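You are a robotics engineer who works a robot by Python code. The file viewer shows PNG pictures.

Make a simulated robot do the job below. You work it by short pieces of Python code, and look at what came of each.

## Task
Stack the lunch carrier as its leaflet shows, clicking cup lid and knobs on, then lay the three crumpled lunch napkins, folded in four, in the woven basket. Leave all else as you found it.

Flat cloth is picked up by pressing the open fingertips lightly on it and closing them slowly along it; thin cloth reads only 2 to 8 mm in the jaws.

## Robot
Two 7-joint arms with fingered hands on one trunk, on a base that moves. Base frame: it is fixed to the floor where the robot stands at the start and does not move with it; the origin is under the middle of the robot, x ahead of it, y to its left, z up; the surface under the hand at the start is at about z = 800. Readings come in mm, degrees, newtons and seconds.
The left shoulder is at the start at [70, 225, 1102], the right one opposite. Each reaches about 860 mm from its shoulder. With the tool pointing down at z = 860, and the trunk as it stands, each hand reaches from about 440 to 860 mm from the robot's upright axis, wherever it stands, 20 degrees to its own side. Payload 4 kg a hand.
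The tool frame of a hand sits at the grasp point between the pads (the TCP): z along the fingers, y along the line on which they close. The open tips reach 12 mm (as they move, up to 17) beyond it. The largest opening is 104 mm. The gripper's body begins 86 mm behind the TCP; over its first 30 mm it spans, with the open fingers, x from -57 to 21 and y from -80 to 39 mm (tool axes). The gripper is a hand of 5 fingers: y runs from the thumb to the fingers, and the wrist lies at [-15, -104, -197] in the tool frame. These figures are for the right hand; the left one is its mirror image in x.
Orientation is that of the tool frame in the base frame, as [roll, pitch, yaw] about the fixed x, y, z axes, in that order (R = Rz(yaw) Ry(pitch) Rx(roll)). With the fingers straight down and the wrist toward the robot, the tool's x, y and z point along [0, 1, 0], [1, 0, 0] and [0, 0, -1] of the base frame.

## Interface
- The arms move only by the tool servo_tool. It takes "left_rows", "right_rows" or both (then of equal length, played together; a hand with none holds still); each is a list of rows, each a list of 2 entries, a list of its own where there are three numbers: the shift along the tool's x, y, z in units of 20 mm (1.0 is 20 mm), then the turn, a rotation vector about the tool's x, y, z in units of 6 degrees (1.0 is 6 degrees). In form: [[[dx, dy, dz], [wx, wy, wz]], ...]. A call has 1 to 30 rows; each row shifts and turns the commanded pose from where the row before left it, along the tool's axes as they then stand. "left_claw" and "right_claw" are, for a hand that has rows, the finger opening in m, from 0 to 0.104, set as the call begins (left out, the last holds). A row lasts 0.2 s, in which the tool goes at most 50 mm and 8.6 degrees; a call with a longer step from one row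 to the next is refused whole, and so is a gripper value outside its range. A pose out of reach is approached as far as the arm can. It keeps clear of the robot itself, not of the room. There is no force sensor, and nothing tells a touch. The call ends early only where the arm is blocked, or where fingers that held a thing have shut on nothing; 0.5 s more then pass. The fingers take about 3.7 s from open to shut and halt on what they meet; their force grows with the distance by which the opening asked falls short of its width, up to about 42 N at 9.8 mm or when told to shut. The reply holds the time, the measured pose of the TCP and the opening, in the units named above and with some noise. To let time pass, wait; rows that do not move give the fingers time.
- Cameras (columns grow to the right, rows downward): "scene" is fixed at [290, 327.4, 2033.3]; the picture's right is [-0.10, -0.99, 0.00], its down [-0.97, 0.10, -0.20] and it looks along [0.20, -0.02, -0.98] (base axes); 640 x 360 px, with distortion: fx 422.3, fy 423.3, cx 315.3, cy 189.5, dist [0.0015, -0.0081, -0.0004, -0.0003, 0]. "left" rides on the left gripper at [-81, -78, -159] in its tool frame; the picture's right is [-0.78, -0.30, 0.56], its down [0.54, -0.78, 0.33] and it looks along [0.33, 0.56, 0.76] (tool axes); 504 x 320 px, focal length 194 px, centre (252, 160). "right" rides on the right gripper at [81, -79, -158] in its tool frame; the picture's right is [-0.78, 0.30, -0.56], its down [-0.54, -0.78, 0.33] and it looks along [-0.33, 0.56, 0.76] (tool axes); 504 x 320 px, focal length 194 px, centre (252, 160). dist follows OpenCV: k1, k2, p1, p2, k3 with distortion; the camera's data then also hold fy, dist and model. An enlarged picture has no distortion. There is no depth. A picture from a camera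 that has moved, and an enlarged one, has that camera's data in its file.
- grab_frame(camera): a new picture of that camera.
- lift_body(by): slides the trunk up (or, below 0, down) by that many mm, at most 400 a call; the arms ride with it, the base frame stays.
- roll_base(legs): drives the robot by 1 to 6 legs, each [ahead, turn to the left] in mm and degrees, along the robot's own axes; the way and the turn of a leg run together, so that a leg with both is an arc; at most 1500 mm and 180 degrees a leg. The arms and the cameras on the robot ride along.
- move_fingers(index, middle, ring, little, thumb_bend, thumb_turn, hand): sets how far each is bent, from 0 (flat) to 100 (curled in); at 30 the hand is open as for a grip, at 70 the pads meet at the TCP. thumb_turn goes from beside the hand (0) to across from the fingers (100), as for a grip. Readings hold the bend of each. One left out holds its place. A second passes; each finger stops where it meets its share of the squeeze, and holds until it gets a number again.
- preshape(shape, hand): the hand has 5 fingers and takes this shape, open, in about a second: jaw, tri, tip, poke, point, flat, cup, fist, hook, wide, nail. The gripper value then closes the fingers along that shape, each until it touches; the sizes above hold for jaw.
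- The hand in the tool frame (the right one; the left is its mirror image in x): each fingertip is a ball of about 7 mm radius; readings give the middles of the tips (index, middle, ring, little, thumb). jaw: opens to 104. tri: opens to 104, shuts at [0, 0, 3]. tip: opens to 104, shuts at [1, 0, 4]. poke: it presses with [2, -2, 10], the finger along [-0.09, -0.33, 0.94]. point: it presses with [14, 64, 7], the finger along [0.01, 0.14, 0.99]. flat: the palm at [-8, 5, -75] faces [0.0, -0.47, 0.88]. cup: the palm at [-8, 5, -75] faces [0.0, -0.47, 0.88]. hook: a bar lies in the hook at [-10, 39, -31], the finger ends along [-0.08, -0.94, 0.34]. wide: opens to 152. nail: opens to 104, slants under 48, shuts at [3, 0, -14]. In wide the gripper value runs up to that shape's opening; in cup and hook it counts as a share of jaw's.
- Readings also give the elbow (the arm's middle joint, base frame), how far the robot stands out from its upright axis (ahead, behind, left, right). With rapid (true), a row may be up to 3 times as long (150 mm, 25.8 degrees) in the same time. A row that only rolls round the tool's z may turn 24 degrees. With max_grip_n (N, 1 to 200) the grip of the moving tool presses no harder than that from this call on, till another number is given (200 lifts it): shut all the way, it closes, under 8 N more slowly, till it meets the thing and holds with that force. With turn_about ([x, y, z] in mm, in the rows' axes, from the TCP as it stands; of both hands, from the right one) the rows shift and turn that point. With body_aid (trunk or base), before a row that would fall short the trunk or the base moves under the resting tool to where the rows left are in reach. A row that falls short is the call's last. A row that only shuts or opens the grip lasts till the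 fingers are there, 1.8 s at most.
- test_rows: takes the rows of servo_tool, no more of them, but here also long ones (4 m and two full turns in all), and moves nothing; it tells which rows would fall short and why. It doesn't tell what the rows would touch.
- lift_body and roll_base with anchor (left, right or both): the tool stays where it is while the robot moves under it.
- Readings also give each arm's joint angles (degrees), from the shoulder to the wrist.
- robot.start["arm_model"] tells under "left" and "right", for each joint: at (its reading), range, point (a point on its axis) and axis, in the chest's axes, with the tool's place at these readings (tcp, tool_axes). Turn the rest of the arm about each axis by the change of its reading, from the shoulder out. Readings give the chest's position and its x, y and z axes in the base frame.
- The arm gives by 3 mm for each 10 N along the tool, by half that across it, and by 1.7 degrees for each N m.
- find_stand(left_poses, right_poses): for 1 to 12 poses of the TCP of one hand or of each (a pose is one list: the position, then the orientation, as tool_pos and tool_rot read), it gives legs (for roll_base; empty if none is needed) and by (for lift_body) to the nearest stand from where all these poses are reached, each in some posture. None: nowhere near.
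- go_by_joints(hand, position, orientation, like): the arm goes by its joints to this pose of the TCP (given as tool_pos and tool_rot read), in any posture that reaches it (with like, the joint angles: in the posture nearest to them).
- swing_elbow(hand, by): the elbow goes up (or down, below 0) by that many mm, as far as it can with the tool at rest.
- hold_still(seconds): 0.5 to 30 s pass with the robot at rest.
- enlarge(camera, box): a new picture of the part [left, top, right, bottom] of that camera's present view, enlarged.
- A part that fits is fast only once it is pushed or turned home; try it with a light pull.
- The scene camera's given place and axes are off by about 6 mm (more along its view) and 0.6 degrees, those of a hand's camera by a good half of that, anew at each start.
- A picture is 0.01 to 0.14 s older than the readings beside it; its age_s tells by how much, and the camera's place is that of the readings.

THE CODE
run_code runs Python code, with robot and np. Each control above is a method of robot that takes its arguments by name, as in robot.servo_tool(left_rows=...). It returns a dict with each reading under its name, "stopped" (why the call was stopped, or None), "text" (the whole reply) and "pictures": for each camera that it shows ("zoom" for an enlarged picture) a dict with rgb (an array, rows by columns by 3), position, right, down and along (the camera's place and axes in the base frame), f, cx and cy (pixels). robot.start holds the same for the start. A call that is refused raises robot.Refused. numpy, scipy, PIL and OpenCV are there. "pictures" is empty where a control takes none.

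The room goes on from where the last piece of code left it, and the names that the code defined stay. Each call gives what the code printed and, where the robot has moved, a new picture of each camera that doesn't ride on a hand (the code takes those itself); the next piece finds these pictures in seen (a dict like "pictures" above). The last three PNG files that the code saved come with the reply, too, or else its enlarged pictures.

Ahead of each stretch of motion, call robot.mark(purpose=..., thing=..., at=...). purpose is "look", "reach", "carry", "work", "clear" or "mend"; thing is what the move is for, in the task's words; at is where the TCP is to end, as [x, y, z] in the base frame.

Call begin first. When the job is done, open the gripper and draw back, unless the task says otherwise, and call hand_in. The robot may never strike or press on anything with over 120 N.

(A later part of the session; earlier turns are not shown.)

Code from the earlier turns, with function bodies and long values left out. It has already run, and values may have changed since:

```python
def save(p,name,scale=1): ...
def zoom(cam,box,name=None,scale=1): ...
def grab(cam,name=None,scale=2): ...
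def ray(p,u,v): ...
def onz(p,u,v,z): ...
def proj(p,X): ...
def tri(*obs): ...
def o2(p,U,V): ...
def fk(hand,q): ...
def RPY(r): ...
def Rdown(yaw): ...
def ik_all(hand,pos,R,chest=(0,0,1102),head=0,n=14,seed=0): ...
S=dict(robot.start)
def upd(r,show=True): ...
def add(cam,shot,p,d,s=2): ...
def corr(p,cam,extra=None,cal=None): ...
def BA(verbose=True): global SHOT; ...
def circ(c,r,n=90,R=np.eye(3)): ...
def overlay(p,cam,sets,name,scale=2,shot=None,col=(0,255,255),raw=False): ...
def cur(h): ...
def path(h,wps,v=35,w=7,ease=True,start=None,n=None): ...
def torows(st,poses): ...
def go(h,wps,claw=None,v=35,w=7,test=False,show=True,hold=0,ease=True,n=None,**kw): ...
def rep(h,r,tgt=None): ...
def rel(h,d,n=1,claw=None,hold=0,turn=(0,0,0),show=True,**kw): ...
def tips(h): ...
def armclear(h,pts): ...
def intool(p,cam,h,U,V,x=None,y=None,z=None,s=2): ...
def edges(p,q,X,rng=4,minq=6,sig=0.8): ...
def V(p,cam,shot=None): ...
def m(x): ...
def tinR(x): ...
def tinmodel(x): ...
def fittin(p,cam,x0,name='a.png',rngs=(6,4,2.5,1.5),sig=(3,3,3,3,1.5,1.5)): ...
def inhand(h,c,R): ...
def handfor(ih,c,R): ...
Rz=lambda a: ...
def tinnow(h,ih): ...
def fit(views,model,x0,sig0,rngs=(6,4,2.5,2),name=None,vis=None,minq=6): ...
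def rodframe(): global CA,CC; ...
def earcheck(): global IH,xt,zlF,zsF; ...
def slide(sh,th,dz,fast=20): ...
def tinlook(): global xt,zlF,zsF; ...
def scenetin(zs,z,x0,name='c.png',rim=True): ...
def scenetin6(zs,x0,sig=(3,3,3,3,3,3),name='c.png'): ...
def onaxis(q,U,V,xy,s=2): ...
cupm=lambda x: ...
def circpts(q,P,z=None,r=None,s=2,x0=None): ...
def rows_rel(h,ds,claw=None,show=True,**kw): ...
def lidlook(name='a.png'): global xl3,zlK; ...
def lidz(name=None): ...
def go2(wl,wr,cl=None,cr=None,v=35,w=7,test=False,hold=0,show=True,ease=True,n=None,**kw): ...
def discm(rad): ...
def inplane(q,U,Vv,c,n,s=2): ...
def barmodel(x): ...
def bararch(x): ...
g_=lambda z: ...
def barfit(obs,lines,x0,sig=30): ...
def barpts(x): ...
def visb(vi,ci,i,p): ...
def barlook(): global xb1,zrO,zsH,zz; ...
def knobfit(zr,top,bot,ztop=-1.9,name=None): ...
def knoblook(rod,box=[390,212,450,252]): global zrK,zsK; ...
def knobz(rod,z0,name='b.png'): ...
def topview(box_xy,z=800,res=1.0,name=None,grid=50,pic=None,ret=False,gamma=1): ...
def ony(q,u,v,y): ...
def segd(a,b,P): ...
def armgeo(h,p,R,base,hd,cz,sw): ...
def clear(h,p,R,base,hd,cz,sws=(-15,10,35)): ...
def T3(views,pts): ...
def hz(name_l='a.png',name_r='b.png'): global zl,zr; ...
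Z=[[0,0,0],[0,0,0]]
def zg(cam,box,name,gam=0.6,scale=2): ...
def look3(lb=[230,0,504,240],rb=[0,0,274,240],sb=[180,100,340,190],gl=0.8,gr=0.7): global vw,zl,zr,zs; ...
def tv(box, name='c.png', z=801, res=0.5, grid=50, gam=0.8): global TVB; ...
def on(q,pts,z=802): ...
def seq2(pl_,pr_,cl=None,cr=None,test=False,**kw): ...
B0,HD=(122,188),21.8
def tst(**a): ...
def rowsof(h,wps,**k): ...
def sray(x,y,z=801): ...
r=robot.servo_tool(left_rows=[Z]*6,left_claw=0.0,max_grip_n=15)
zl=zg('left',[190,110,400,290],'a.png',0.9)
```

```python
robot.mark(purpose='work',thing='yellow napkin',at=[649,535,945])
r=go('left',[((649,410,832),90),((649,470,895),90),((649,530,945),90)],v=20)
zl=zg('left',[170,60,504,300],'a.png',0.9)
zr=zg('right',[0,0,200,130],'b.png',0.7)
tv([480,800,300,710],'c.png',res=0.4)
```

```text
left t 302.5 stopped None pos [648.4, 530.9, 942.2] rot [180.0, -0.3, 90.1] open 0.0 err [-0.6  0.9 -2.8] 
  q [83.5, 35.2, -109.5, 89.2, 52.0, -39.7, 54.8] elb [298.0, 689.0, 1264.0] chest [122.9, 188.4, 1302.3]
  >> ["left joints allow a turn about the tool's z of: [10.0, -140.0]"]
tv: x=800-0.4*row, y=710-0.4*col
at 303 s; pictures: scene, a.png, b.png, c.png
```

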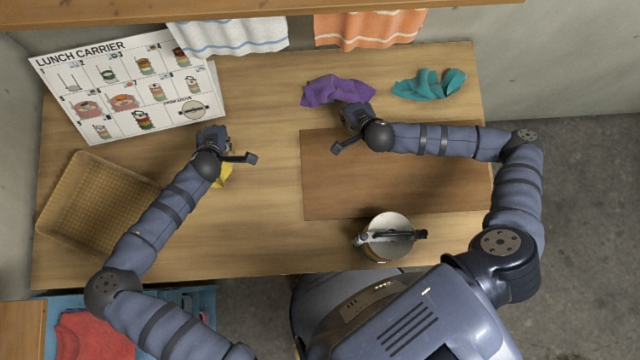

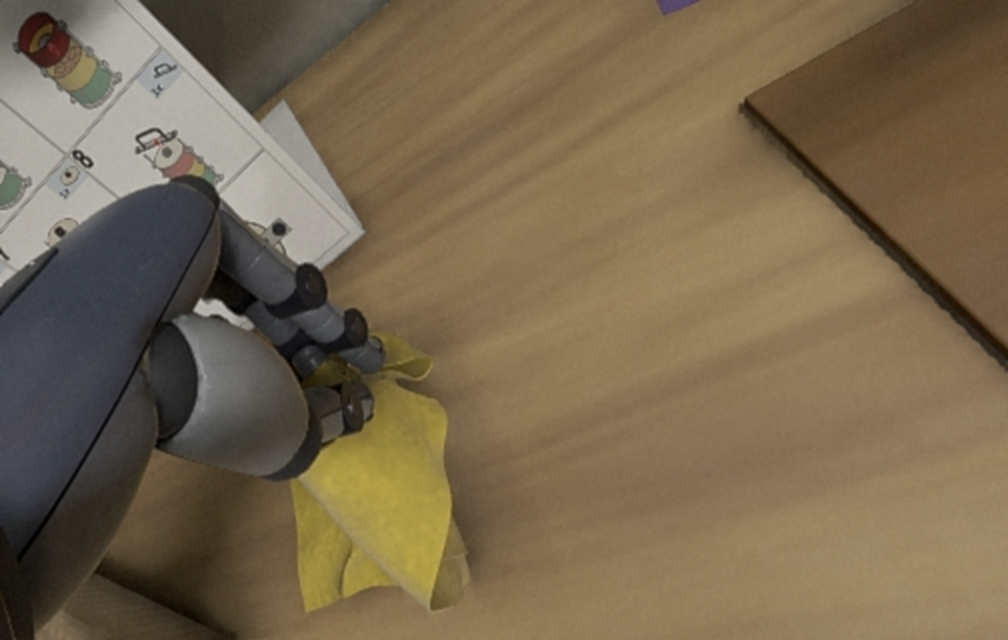

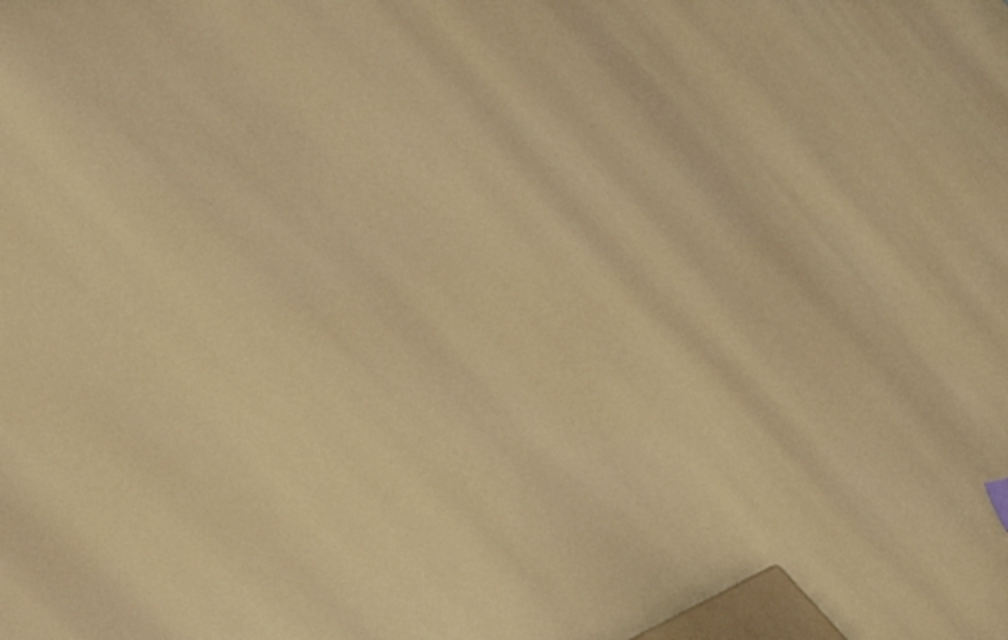

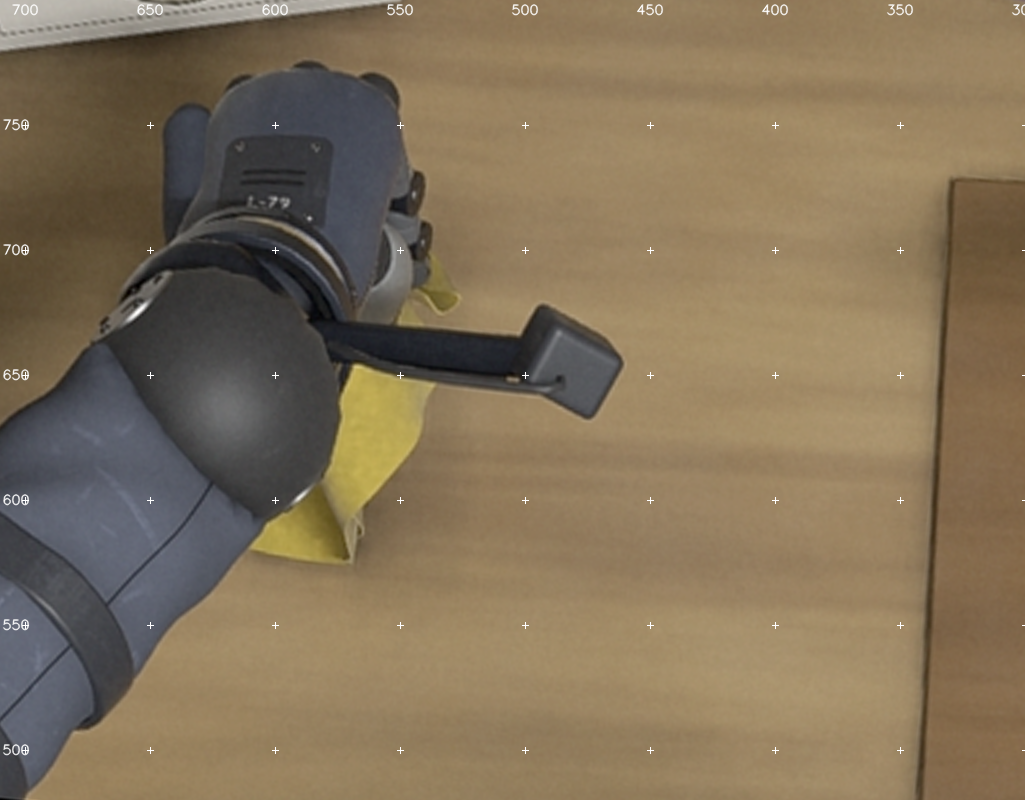

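```python
print(on(corr(zl,'left'),[(305,610),(292,482),(345,597)],803))
zr=zg('right',[0,0,130,82],'b.png',0.7)
pr=grab('right','c.png')
```

```text
[array([586.9, 680.5]), array([659. , 667.9]), array([585.6, 649.9])]
at 303 s; pictures: b.png, c.png
```

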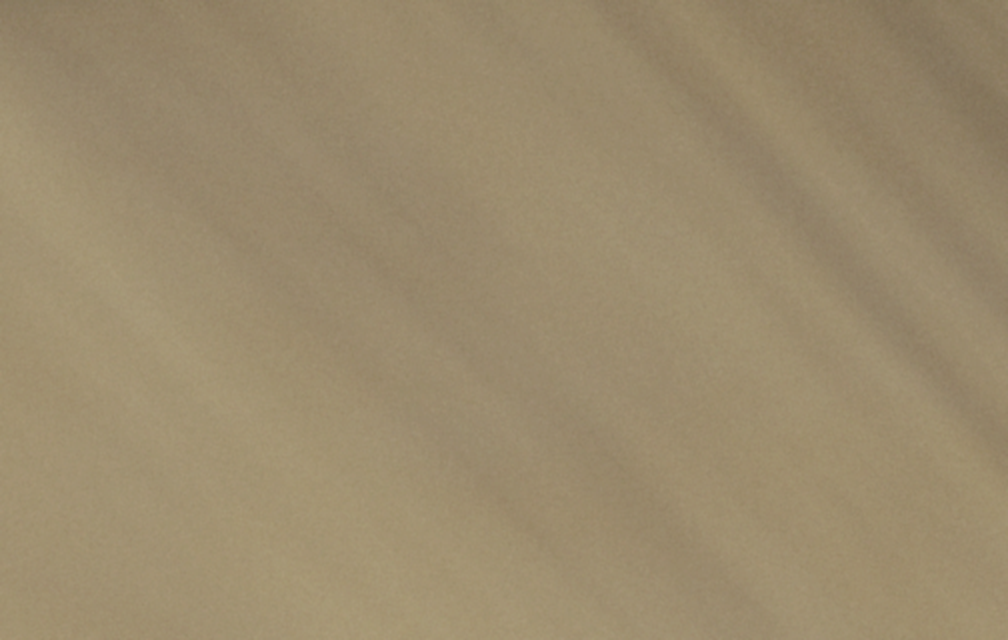

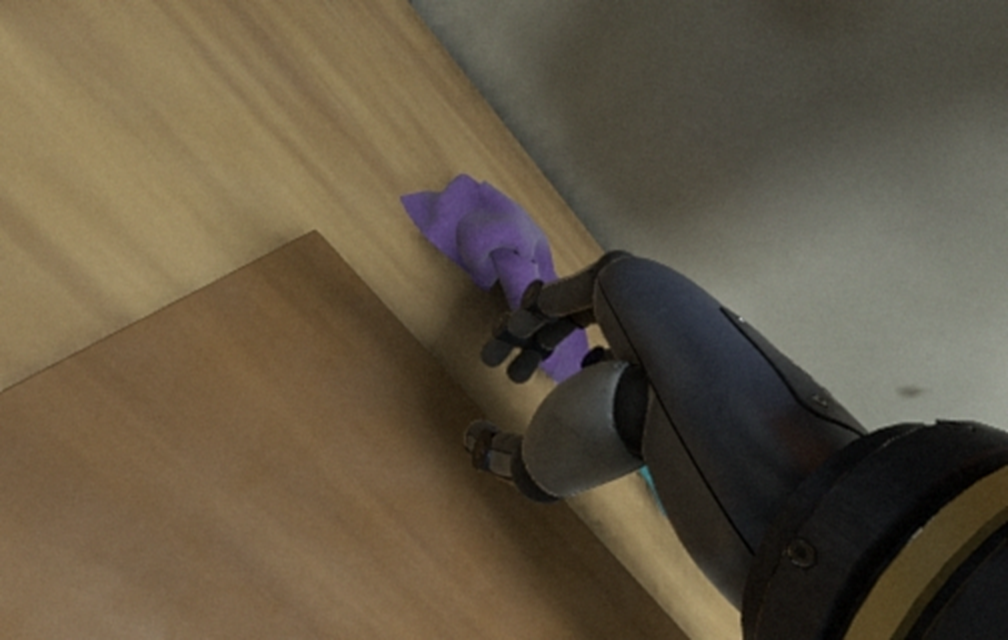

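```python
robot.mark(purpose='work',thing='yellow napkin',at=[649,662,824])
r=go('left',[((649,560,930),90),((649,615,875),90),((649,662,826),90)],v=20)
zl=zg('left',[170,60,504,300],'a.png',0.9)
tv([520,780,450,750],'c.png',res=0.35)
```

```text
left t 305.1 stopped None pos [648.5, 661.9, 825.7] rot [180.0, 0.2, 90.1] open 0.0 err [-0.5 -0.1 -0.3] 
  q [72.5, 33.2, -115.2, 57.9, 86.5, -16.2, 12.8] elb [295.0, 677.0, 1209.0] chest [122.9, 188.4, 1302.5]
  >> ["left joints allow a turn about the tool's z of: [0.0, 0.0]"]
tv: x=780-0.35*row, y=750-0.35*col
at 305 s; pictures: scene, a.png, c.png
```

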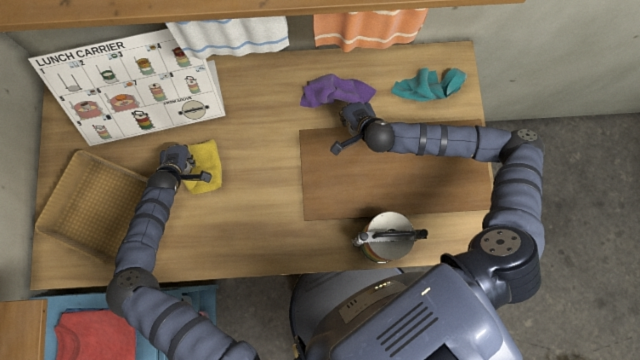

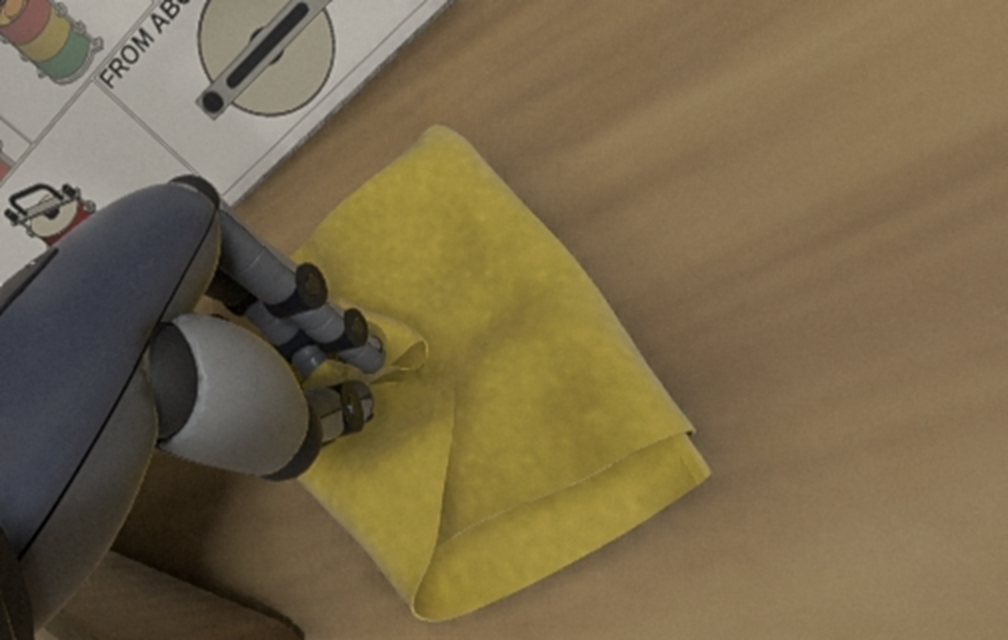

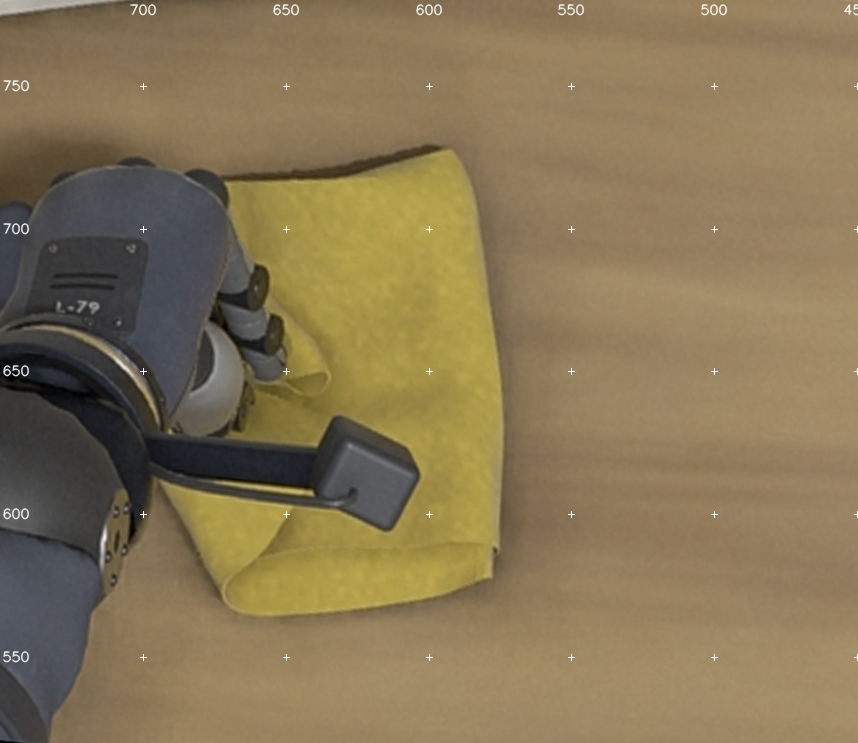

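```python
robot.mark(purpose='mend',thing='yellow napkin',at=[649,490,903])
r=go('left',[((649,600,885),90),((649,545,928),90),((649,505,918),90),((649,488,902),90)],v=24)
zl=zg('left',[170,60,504,300],'a.png',0.9)
tv([520,780,450,750],'c.png',res=0.35)
```

```text
left t 307.7 stopped None pos [649.1, 487.2, 901.4] rot [180.0, 0.1, 90.1] open 0.0 err [ 0.1 -0.8 -0.6] 
  q [78.5, 29.4, -110.2, 87.1, 43.4, -40.1, 63.9] elb [320.0, 665.0, 1238.0] chest [123.0, 188.3, 1303.8]
  >> ["left joints allow a turn about the tool's z of: [20.0, -130.0]"]
tv: x=780-0.35*row, y=750-0.35*col
at 308 s; pictures: scene, a.png, c.png
```

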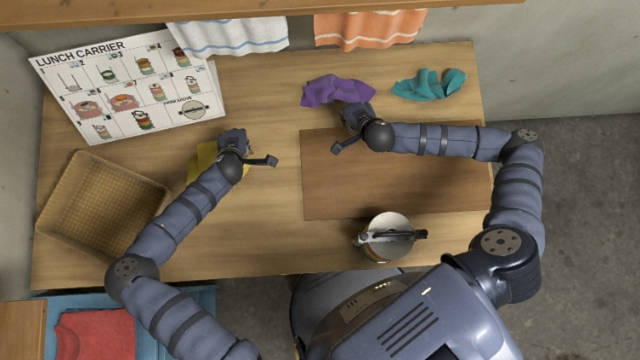

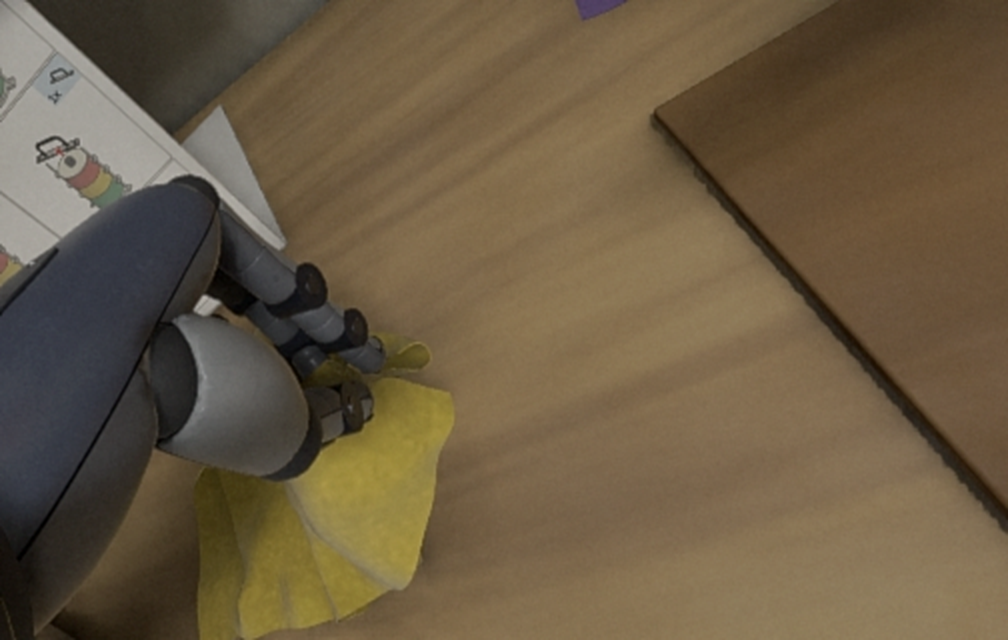

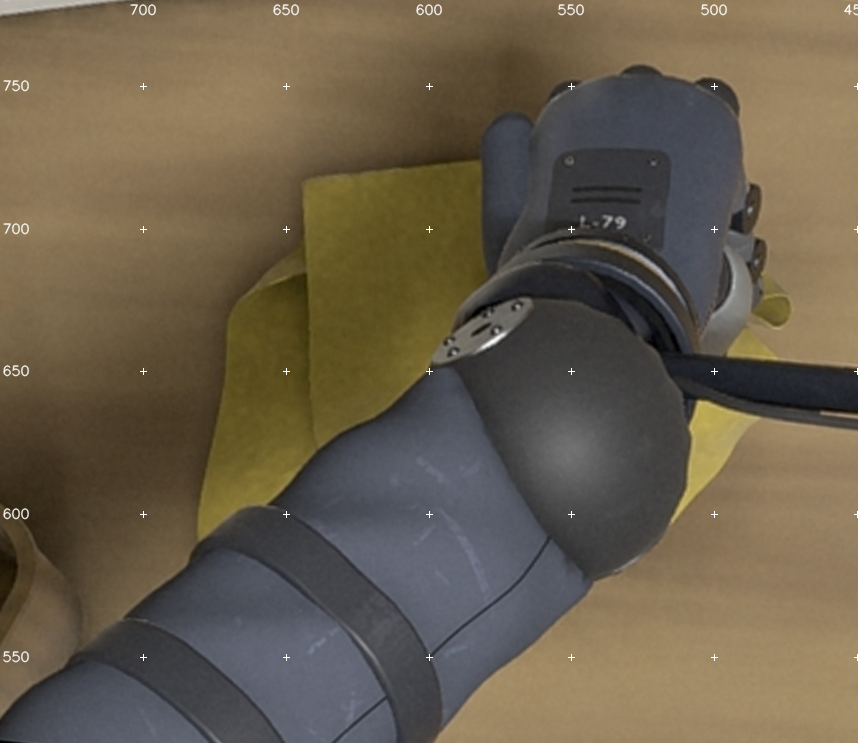

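```python
robot.mark(purpose='work',thing='yellow napkin',at=[649,660,826])
r=go('left',[((649,535,868),90),((649,590,840),90),((649,660,828),90)],v=20)
zl=zg('left',[170,60,504,300],'a.png',0.9)
tv([520,780,450,750],'c.png',res=0.35)
```

```text
left t 311.0 stopped None pos [649.4, 660.9, 829.0] rot [-179.9, -0.1, 89.8] open 0.0 err [0.4 0.9 1. ] 
  q [74.3, 32.5, -118.8, 58.2, 88.1, -14.9, 13.6] elb [300.0, 675.0, 1217.0] chest [123.0, 188.3, 1304.1]
  >> ["left joints allow a turn about the tool's z of: [0.0, 0.0]"]
tv: x=780-0.35*row, y=750-0.35*col
at 311 s; pictures: scene, a.png, c.png
```

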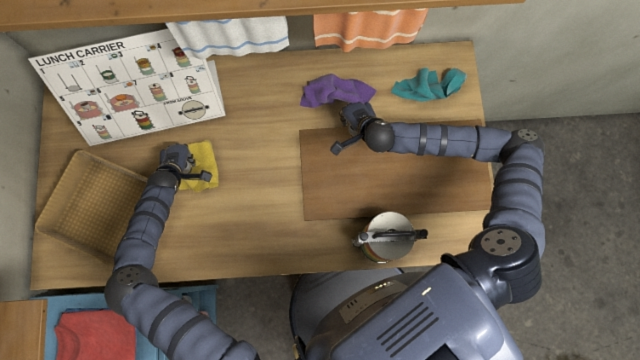

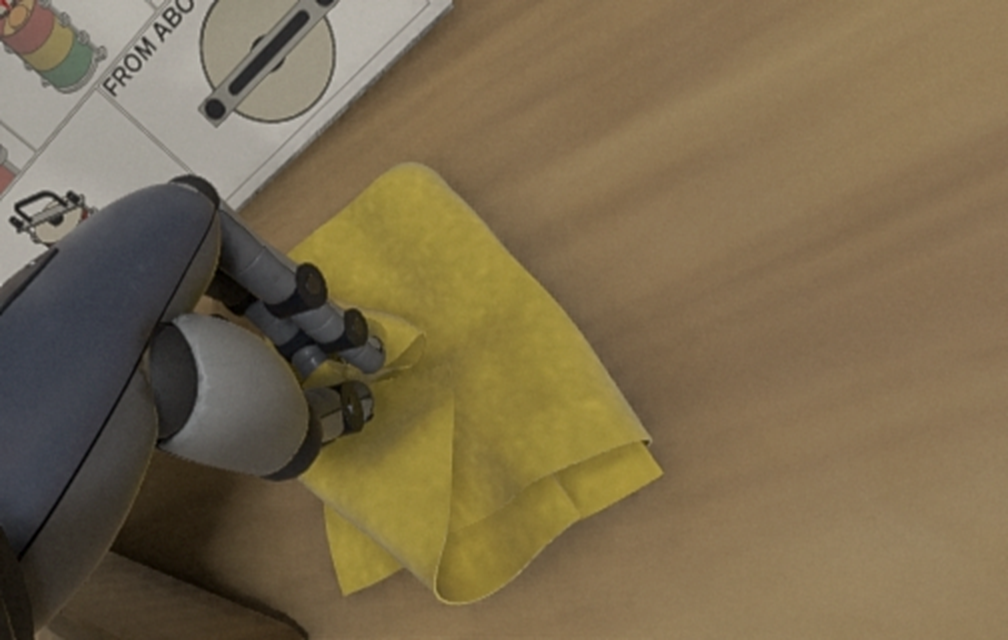

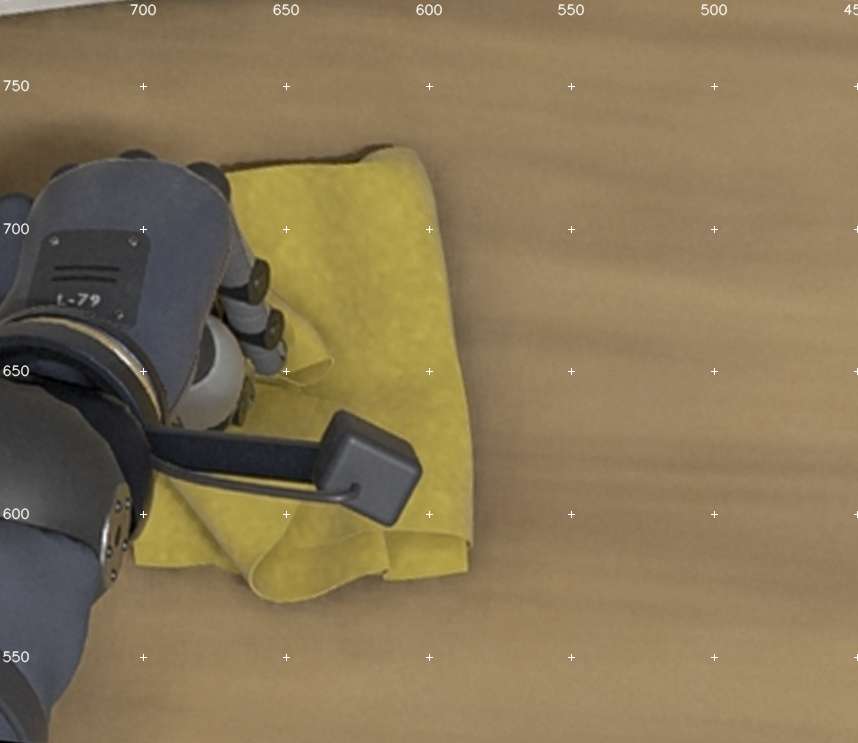

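```python
robot.mark(purpose='mend',thing='yellow napkin',at=[649,405,816])
r=go('left',[((649,615,885),90),((649,560,922),90),((649,500,900),90),((649,445,848),90),((649,405,817),90)],v=26)
zl=zg('left',[170,60,504,300],'a.png',0.9)
r=robot.servo_tool(left_rows=rowsof('left',[((649,405,814.5),90)])+[Z]*5,left_claw=0.050);upd(r)
zl=zg('left',[170,60,504,300],'b.png',0.9)
tv([520,780,330,750],'c.png',res=0.4)
```

```text
left t 314.3 stopped None pos [648.8, 404.7, 816.5] rot [-179.9, -0.2, 89.8] open 0.0 err [-0.2 -0.3 -0.5] 
  q [66.8, 16.7, -109.3, 76.9, 30.4, -41.8, 73.7] elb [348.0, 603.0, 1170.0] chest [123.0, 188.1, 1302.7]
  >> ["left joints allow a turn about the tool's z of: [30.0, -100.0]"]
stopped None t 315.8
left [649.4, 404.8, 814.7] [-179.9, -0.1, 90.3] open 50.3 q [66.5, 16.5, -109.1, 76.5, 30.2, -42.0, 74.0] elb [348.0, 602.0, 1168.0]
right [680.0, 185.6, 905.8] [-179.8, 0.1, 105.2] open 28.1 q [41.5, 48.7, -66.9, 110.9, 21.9, -71.5, 70.2] elb [506.0, -155.0, 1135.0]
tv: x=780-0.4*row, y=750-0.4*col
at 316 s; pictures: scene, a.png, b.png, c.png
```

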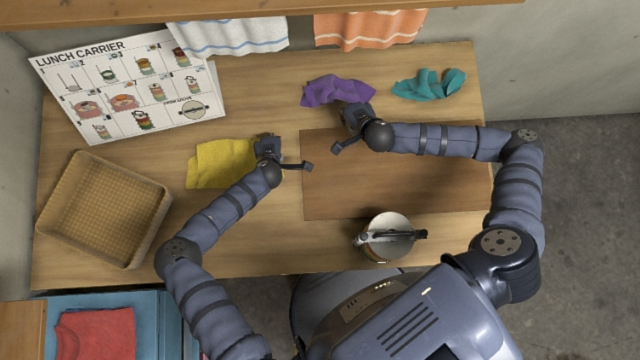

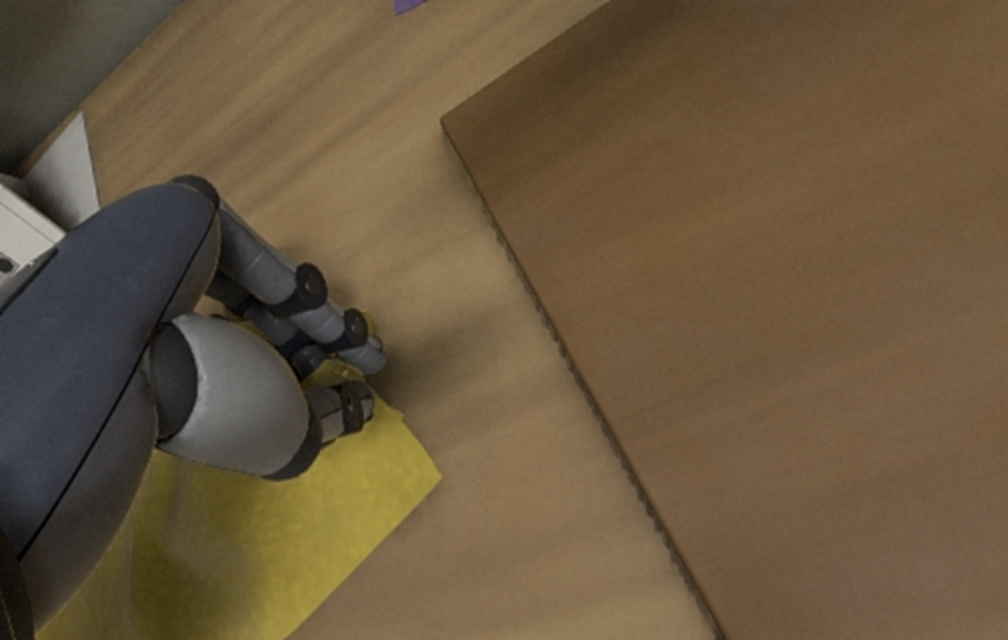

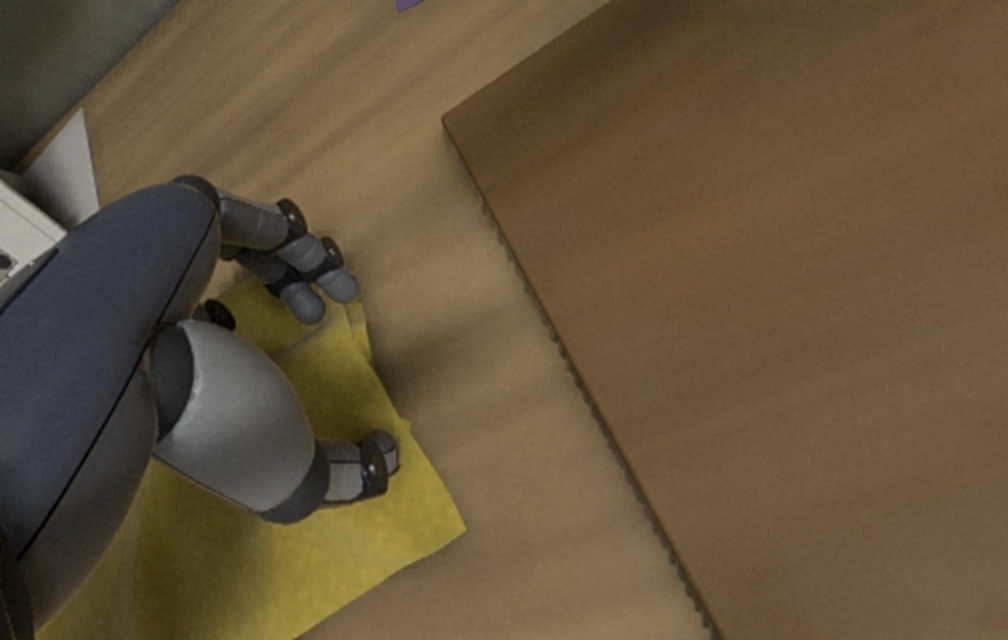

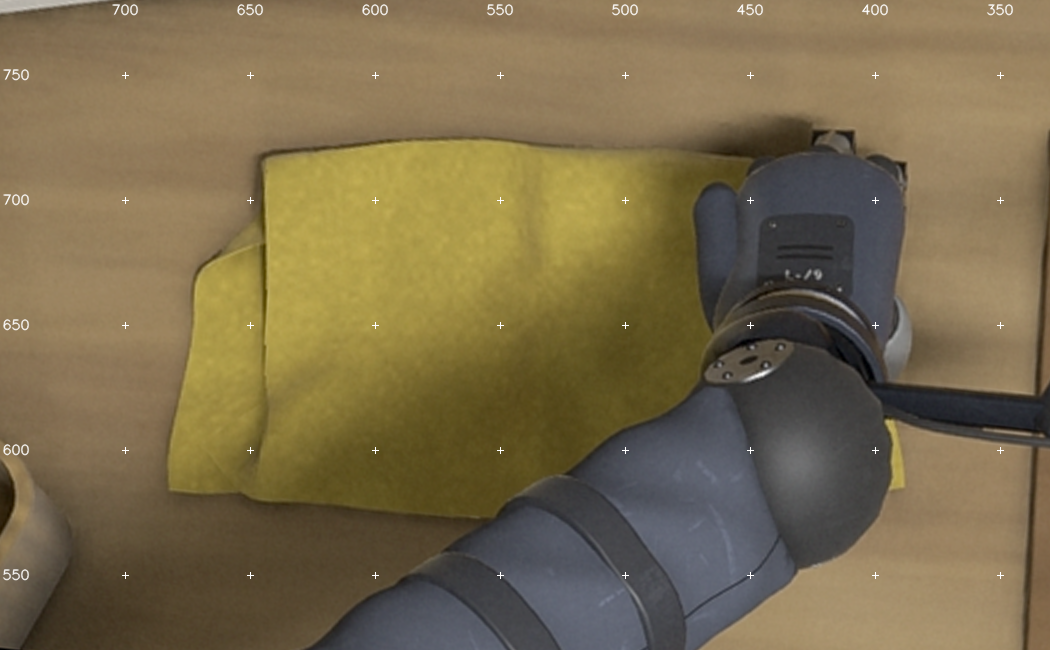

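```python
a_=np.array([0.5,0.866]);b_=np.array([-0.866,0.5]);BC=np.array([535,893.])
def bp(a,b,z): p=BC+a*a_+b*b_; return (p[0],p[1],z)
w1=[((649,410,845),100),((650,500,850),160),((651,535.5,835),180),((651,535.5,812),180)]
print(tst(left_rows=rowsof('left',w1,v=40,w=8)))
st=(np.array([651,535.5,812.]),Rdown(180))
for aend in (20,50,80,100):
    W=[((651,535.5,812),180),((630,560,980),175),(bp(-170,0,1000),155),(bp(-60,0,930),150),(bp(aend,0,825),150)]
    poses=[(np.array(p,float),Rdown(y)) for p,y in W]
    print(aend,np.round(bp(aend,0,825)),tst(left_rows=torows(cur('left'),[(np.array([650,500,850.]),Rdown(140))]+poses)))
for cz in (1303,1250,1200,1150):
    print(cz,[(round(clear('left',p,Rdown(y),B0,HD,cz,sws=(-15,10,35)))) for p,y in [((630,560,980),175),(bp(-170,0,1000),155),(bp(-130,0,980),150),(bp(-60,0,930),150),(bp(30,0,825),150),(bp(80,0,825),150)]])
tv([330,740,680,1100],'c.png',res=0.5)
```

```text
every row is in reach
20 [545. 910. 825.] every row is in reach
50 [560. 936. 825.] left hand would fall short: row 6 (row 6: the arm is stretched; short by 6.0 mm and 0.0 degrees; the last pose is in reach with the trunk moved by -50.0 mm; with body_aid the robot looks for a place from which the rows are in reach)
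80 [575. 962. 825.] left hand would fall short: row 6 (row 6: the arm is stretched; short by 33.0 mm and 0.0 degrees; the last pose is in reach with the trunk moved by -100.0 mm; with body_aid the robot looks for a place from which the rows are in reach)
100 [585. 980. 825.] left hand would fall short: row 6 (row 6: the arm is stretched; short by 52.0 mm and 0.0 degrees; the last pose is in reach with the trunk moved by -200.0 mm; with body_aid the robot looks for a place from which the rows are in reach)
1303 [134, 15, 7, 6, 87, -999]
1250 [131, 6, -1, 1, 71, -999]
1200 [127, 5, 3, 5, 74, -999]
1150 [128, 11, 9, 20, 85, 115]
tv: x=740-0.5*row, y=1100-0.5*col
at 316 s; pictures: scene, c.png
```

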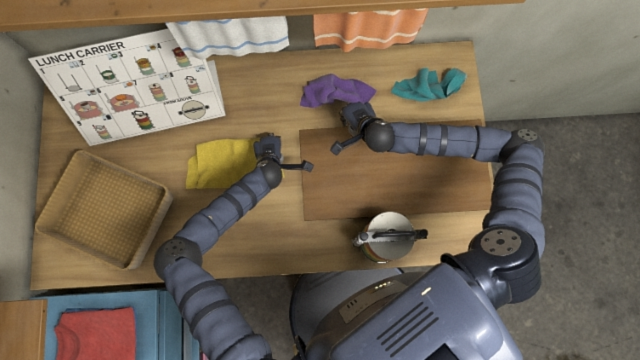

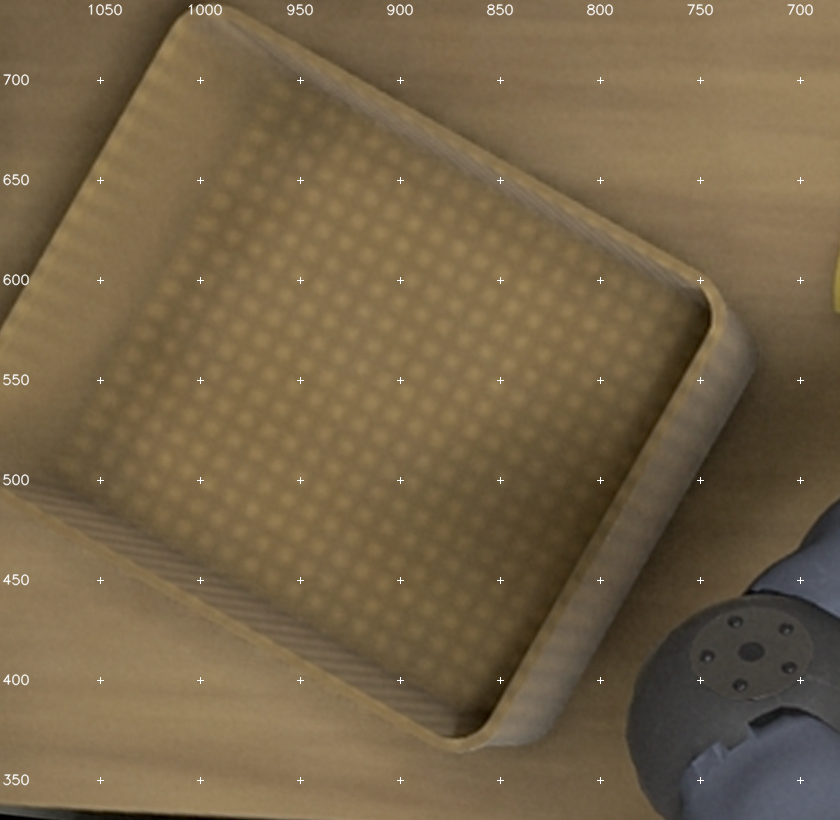

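```python
robot.mark(purpose='reach',thing='yellow napkin',at=[651,535,810])
r=go('left',w1[:3]+[((651,535.5,810),180)],v=30,w=8,claw=62)
zl=zg('left',[100,60,504,320],'c.png',0.9)
robot.mark(purpose='work',thing='yellow napkin',at=[651,535,810])
r=robot.servo_tool(left_rows=[Z]*7,left_claw=0.0,max_grip_n=18);upd(r)
print(S['left_fingertips'])
zl=zg('left',[100,60,504,320],'a.png',0.9)
tv([520,780,330,750],'b.png',res=0.4)
```

```text
left t 319.1 stopped None pos [651.1, 536.0, 812.2] rot [179.8, 0.1, 179.8] open 59.7 err [0.1 0.5 2.2] 
  q [58.8, 3.2, -89.0, 44.0, 33.8, -85.1, 121.4] elb [368.0, 526.0, 1133.0] chest [121.6, 187.5, 1304.2]
  >> ["left joints allow a turn about the tool's z of: [100.0, -20.0]"]
stopped None t 323.2
left [652.2, 535.2, 812.8] [-179.8, 0.2, 179.8] open 0.0 q [58.9, 3.5, -88.7, 44.5, 34.0, -85.1, 121.4] elb [368.0, 528.0, 1134.0]
right [679.7, 185.2, 906.1] [-179.8, 0.1, 105.2] open 28.1 q [41.4, 48.6, -67.0, 110.8, 21.8, -71.3, 70.3] elb [506.0, -155.0, 1135.0]
[[-1.9, 4.2, 4.3], [13.1, 3.7, 3.5], [25.6, -5.2, -66.4], [36.3, -4.7, -69.7], [4.6, -9.5, 2.7]]
tv: x=780-0.4*row, y=750-0.4*col
at 323 s; pictures: scene, c.png, a.png, b.png
```

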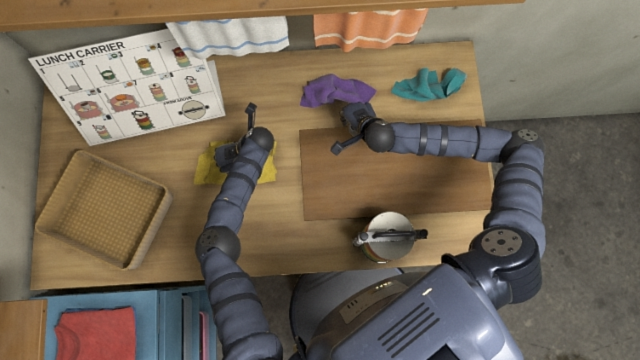

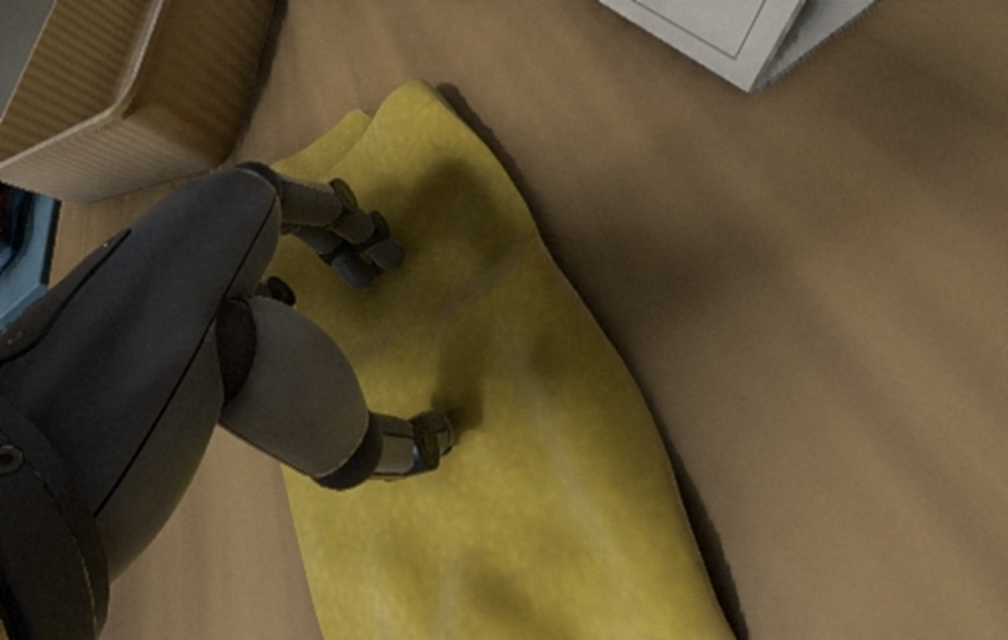

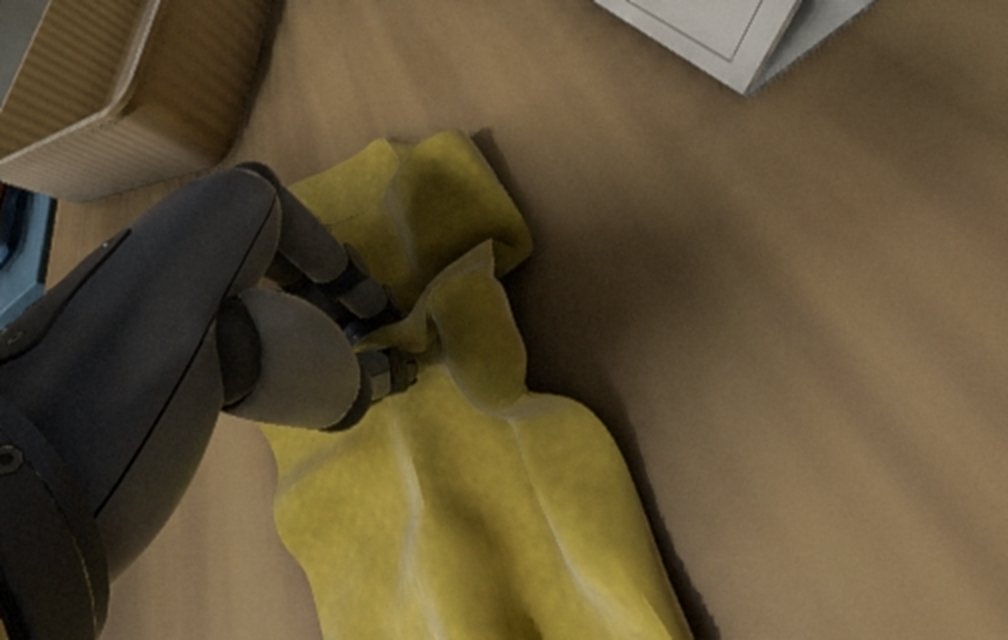

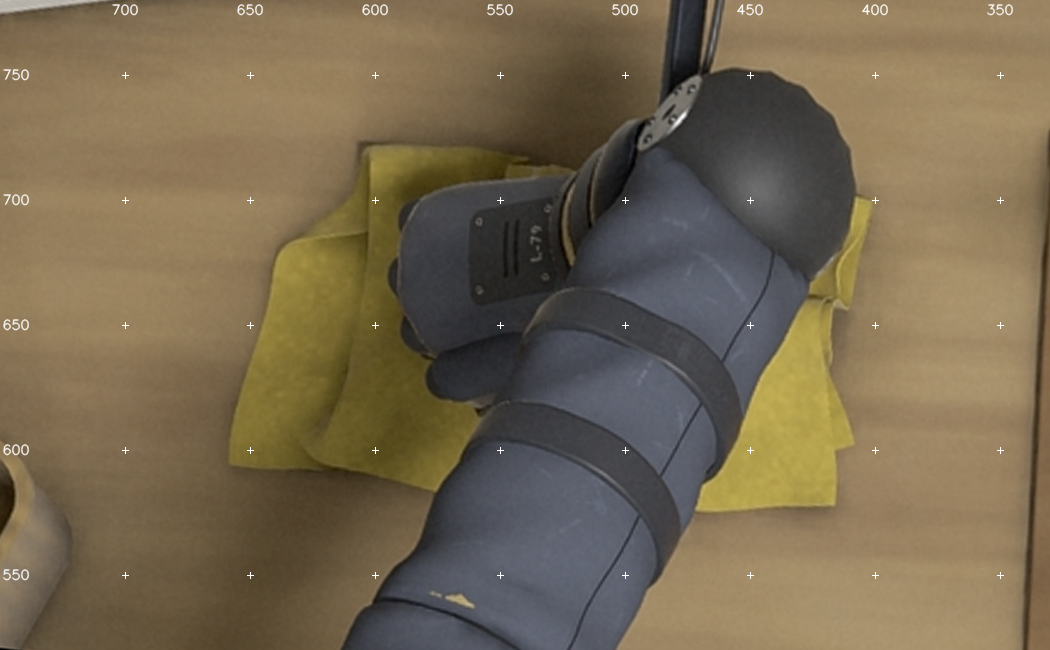

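```python
robot.mark(purpose='carry',thing='yellow napkin',at=[620,580,965])
r=go('left',[((651,536,880),180),((640,550,940),176),((615,585,965),170)],v=24,hold=1)
zl=zg('left',[150,100,440,320],'a.png',0.9)
tv([480,740,450,750],'b.png',res=0.35)
zr=zg('right',[0,0,200,130],'c.png',0.7)
```

```text
left t 325.4 stopped None pos [613.7, 585.6, 962.4] rot [180.0, -0.2, 170.1] open 0.0 err [-1.3  0.6 -2.6] 
  q [70.7, 26.8, -86.7, 84.3, 40.3, -99.8, 115.5] elb [323.0, 651.0, 1204.0] chest [122.9, 188.4, 1302.7]
  >> ["left joints allow a turn about the tool's z of: [200.0, -90.0]"]
tv: x=740-0.35*row, y=750-0.35*col
at 326 s; pictures: scene, a.png, b.png, c.png
```

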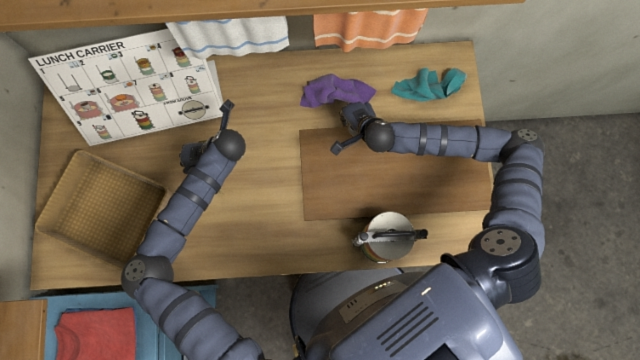

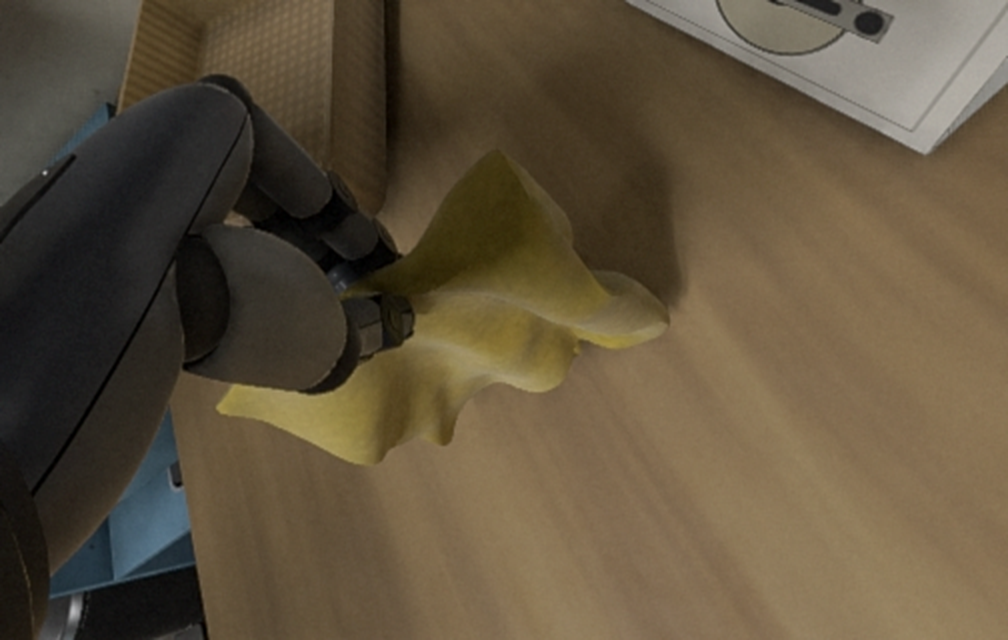

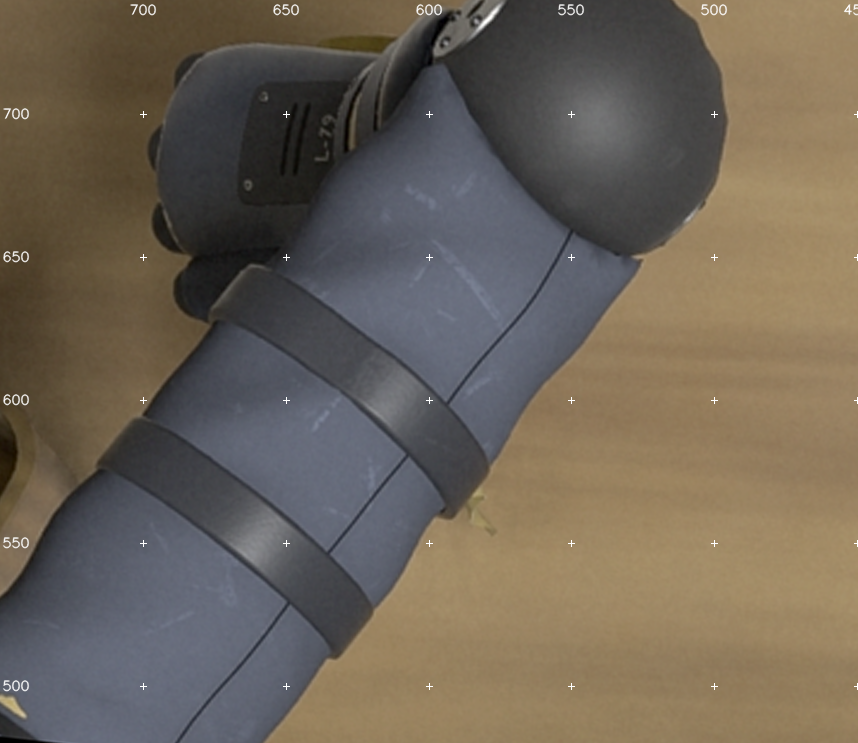

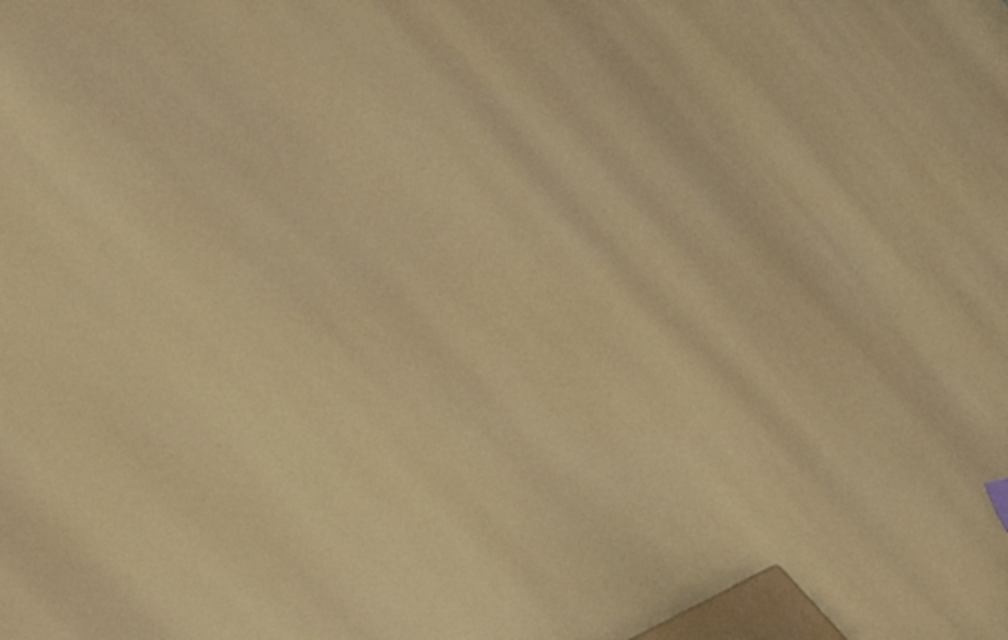

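```python
BC=np.array([533,897.])
W=[((560,660,985),160),(bp(-150,-15,980),152),(bp(-100,0,940),150),(bp(-60,5,880),150),(bp(-20,8,842),150),(bp(30,10,830),150)]
print([np.round(w[0]) for w in W]);print([round(clear('left',p,Rdown(y),B0,HD,1303)) for p,y in W])
print(tst(left_rows=rowsof('left',W,v=22)))
robot.mark(purpose='carry',thing='yellow napkin',at=[float(v) for v in W[-1][0]])
r=go('left',W,v=22)
zl=zg('left',[100,60,504,320],'a.png',0.9)
tv([330,740,680,1100],'c.png',res=0.5)
```

```text
[array([560, 660, 985]), array([471., 760., 980.]), array([483., 810., 940.]), array([499., 848., 880.]), array([516., 884., 842.]), array([539., 928., 830.])]
[43, 9, 2, 14, 39, 78]
every row is in reach
left t 332.5 stopped None pos [539.9, 927.6, 828.6] rot [180.0, 0.1, 150.2] open 0.0 err [ 0.6 -0.4 -1.4] 
  q [60.2, 39.7, -87.7, 32.3, 58.9, -33.1, 53.7] elb [248.0, 690.0, 1172.0] chest [123.1, 188.3, 1304.1]
  >> ["left joints allow a turn about the tool's z of: [10.0, -20.0]"]
tv: x=740-0.5*row, y=1100-0.5*col
at 333 s; pictures: scene, a.png, c.png
```

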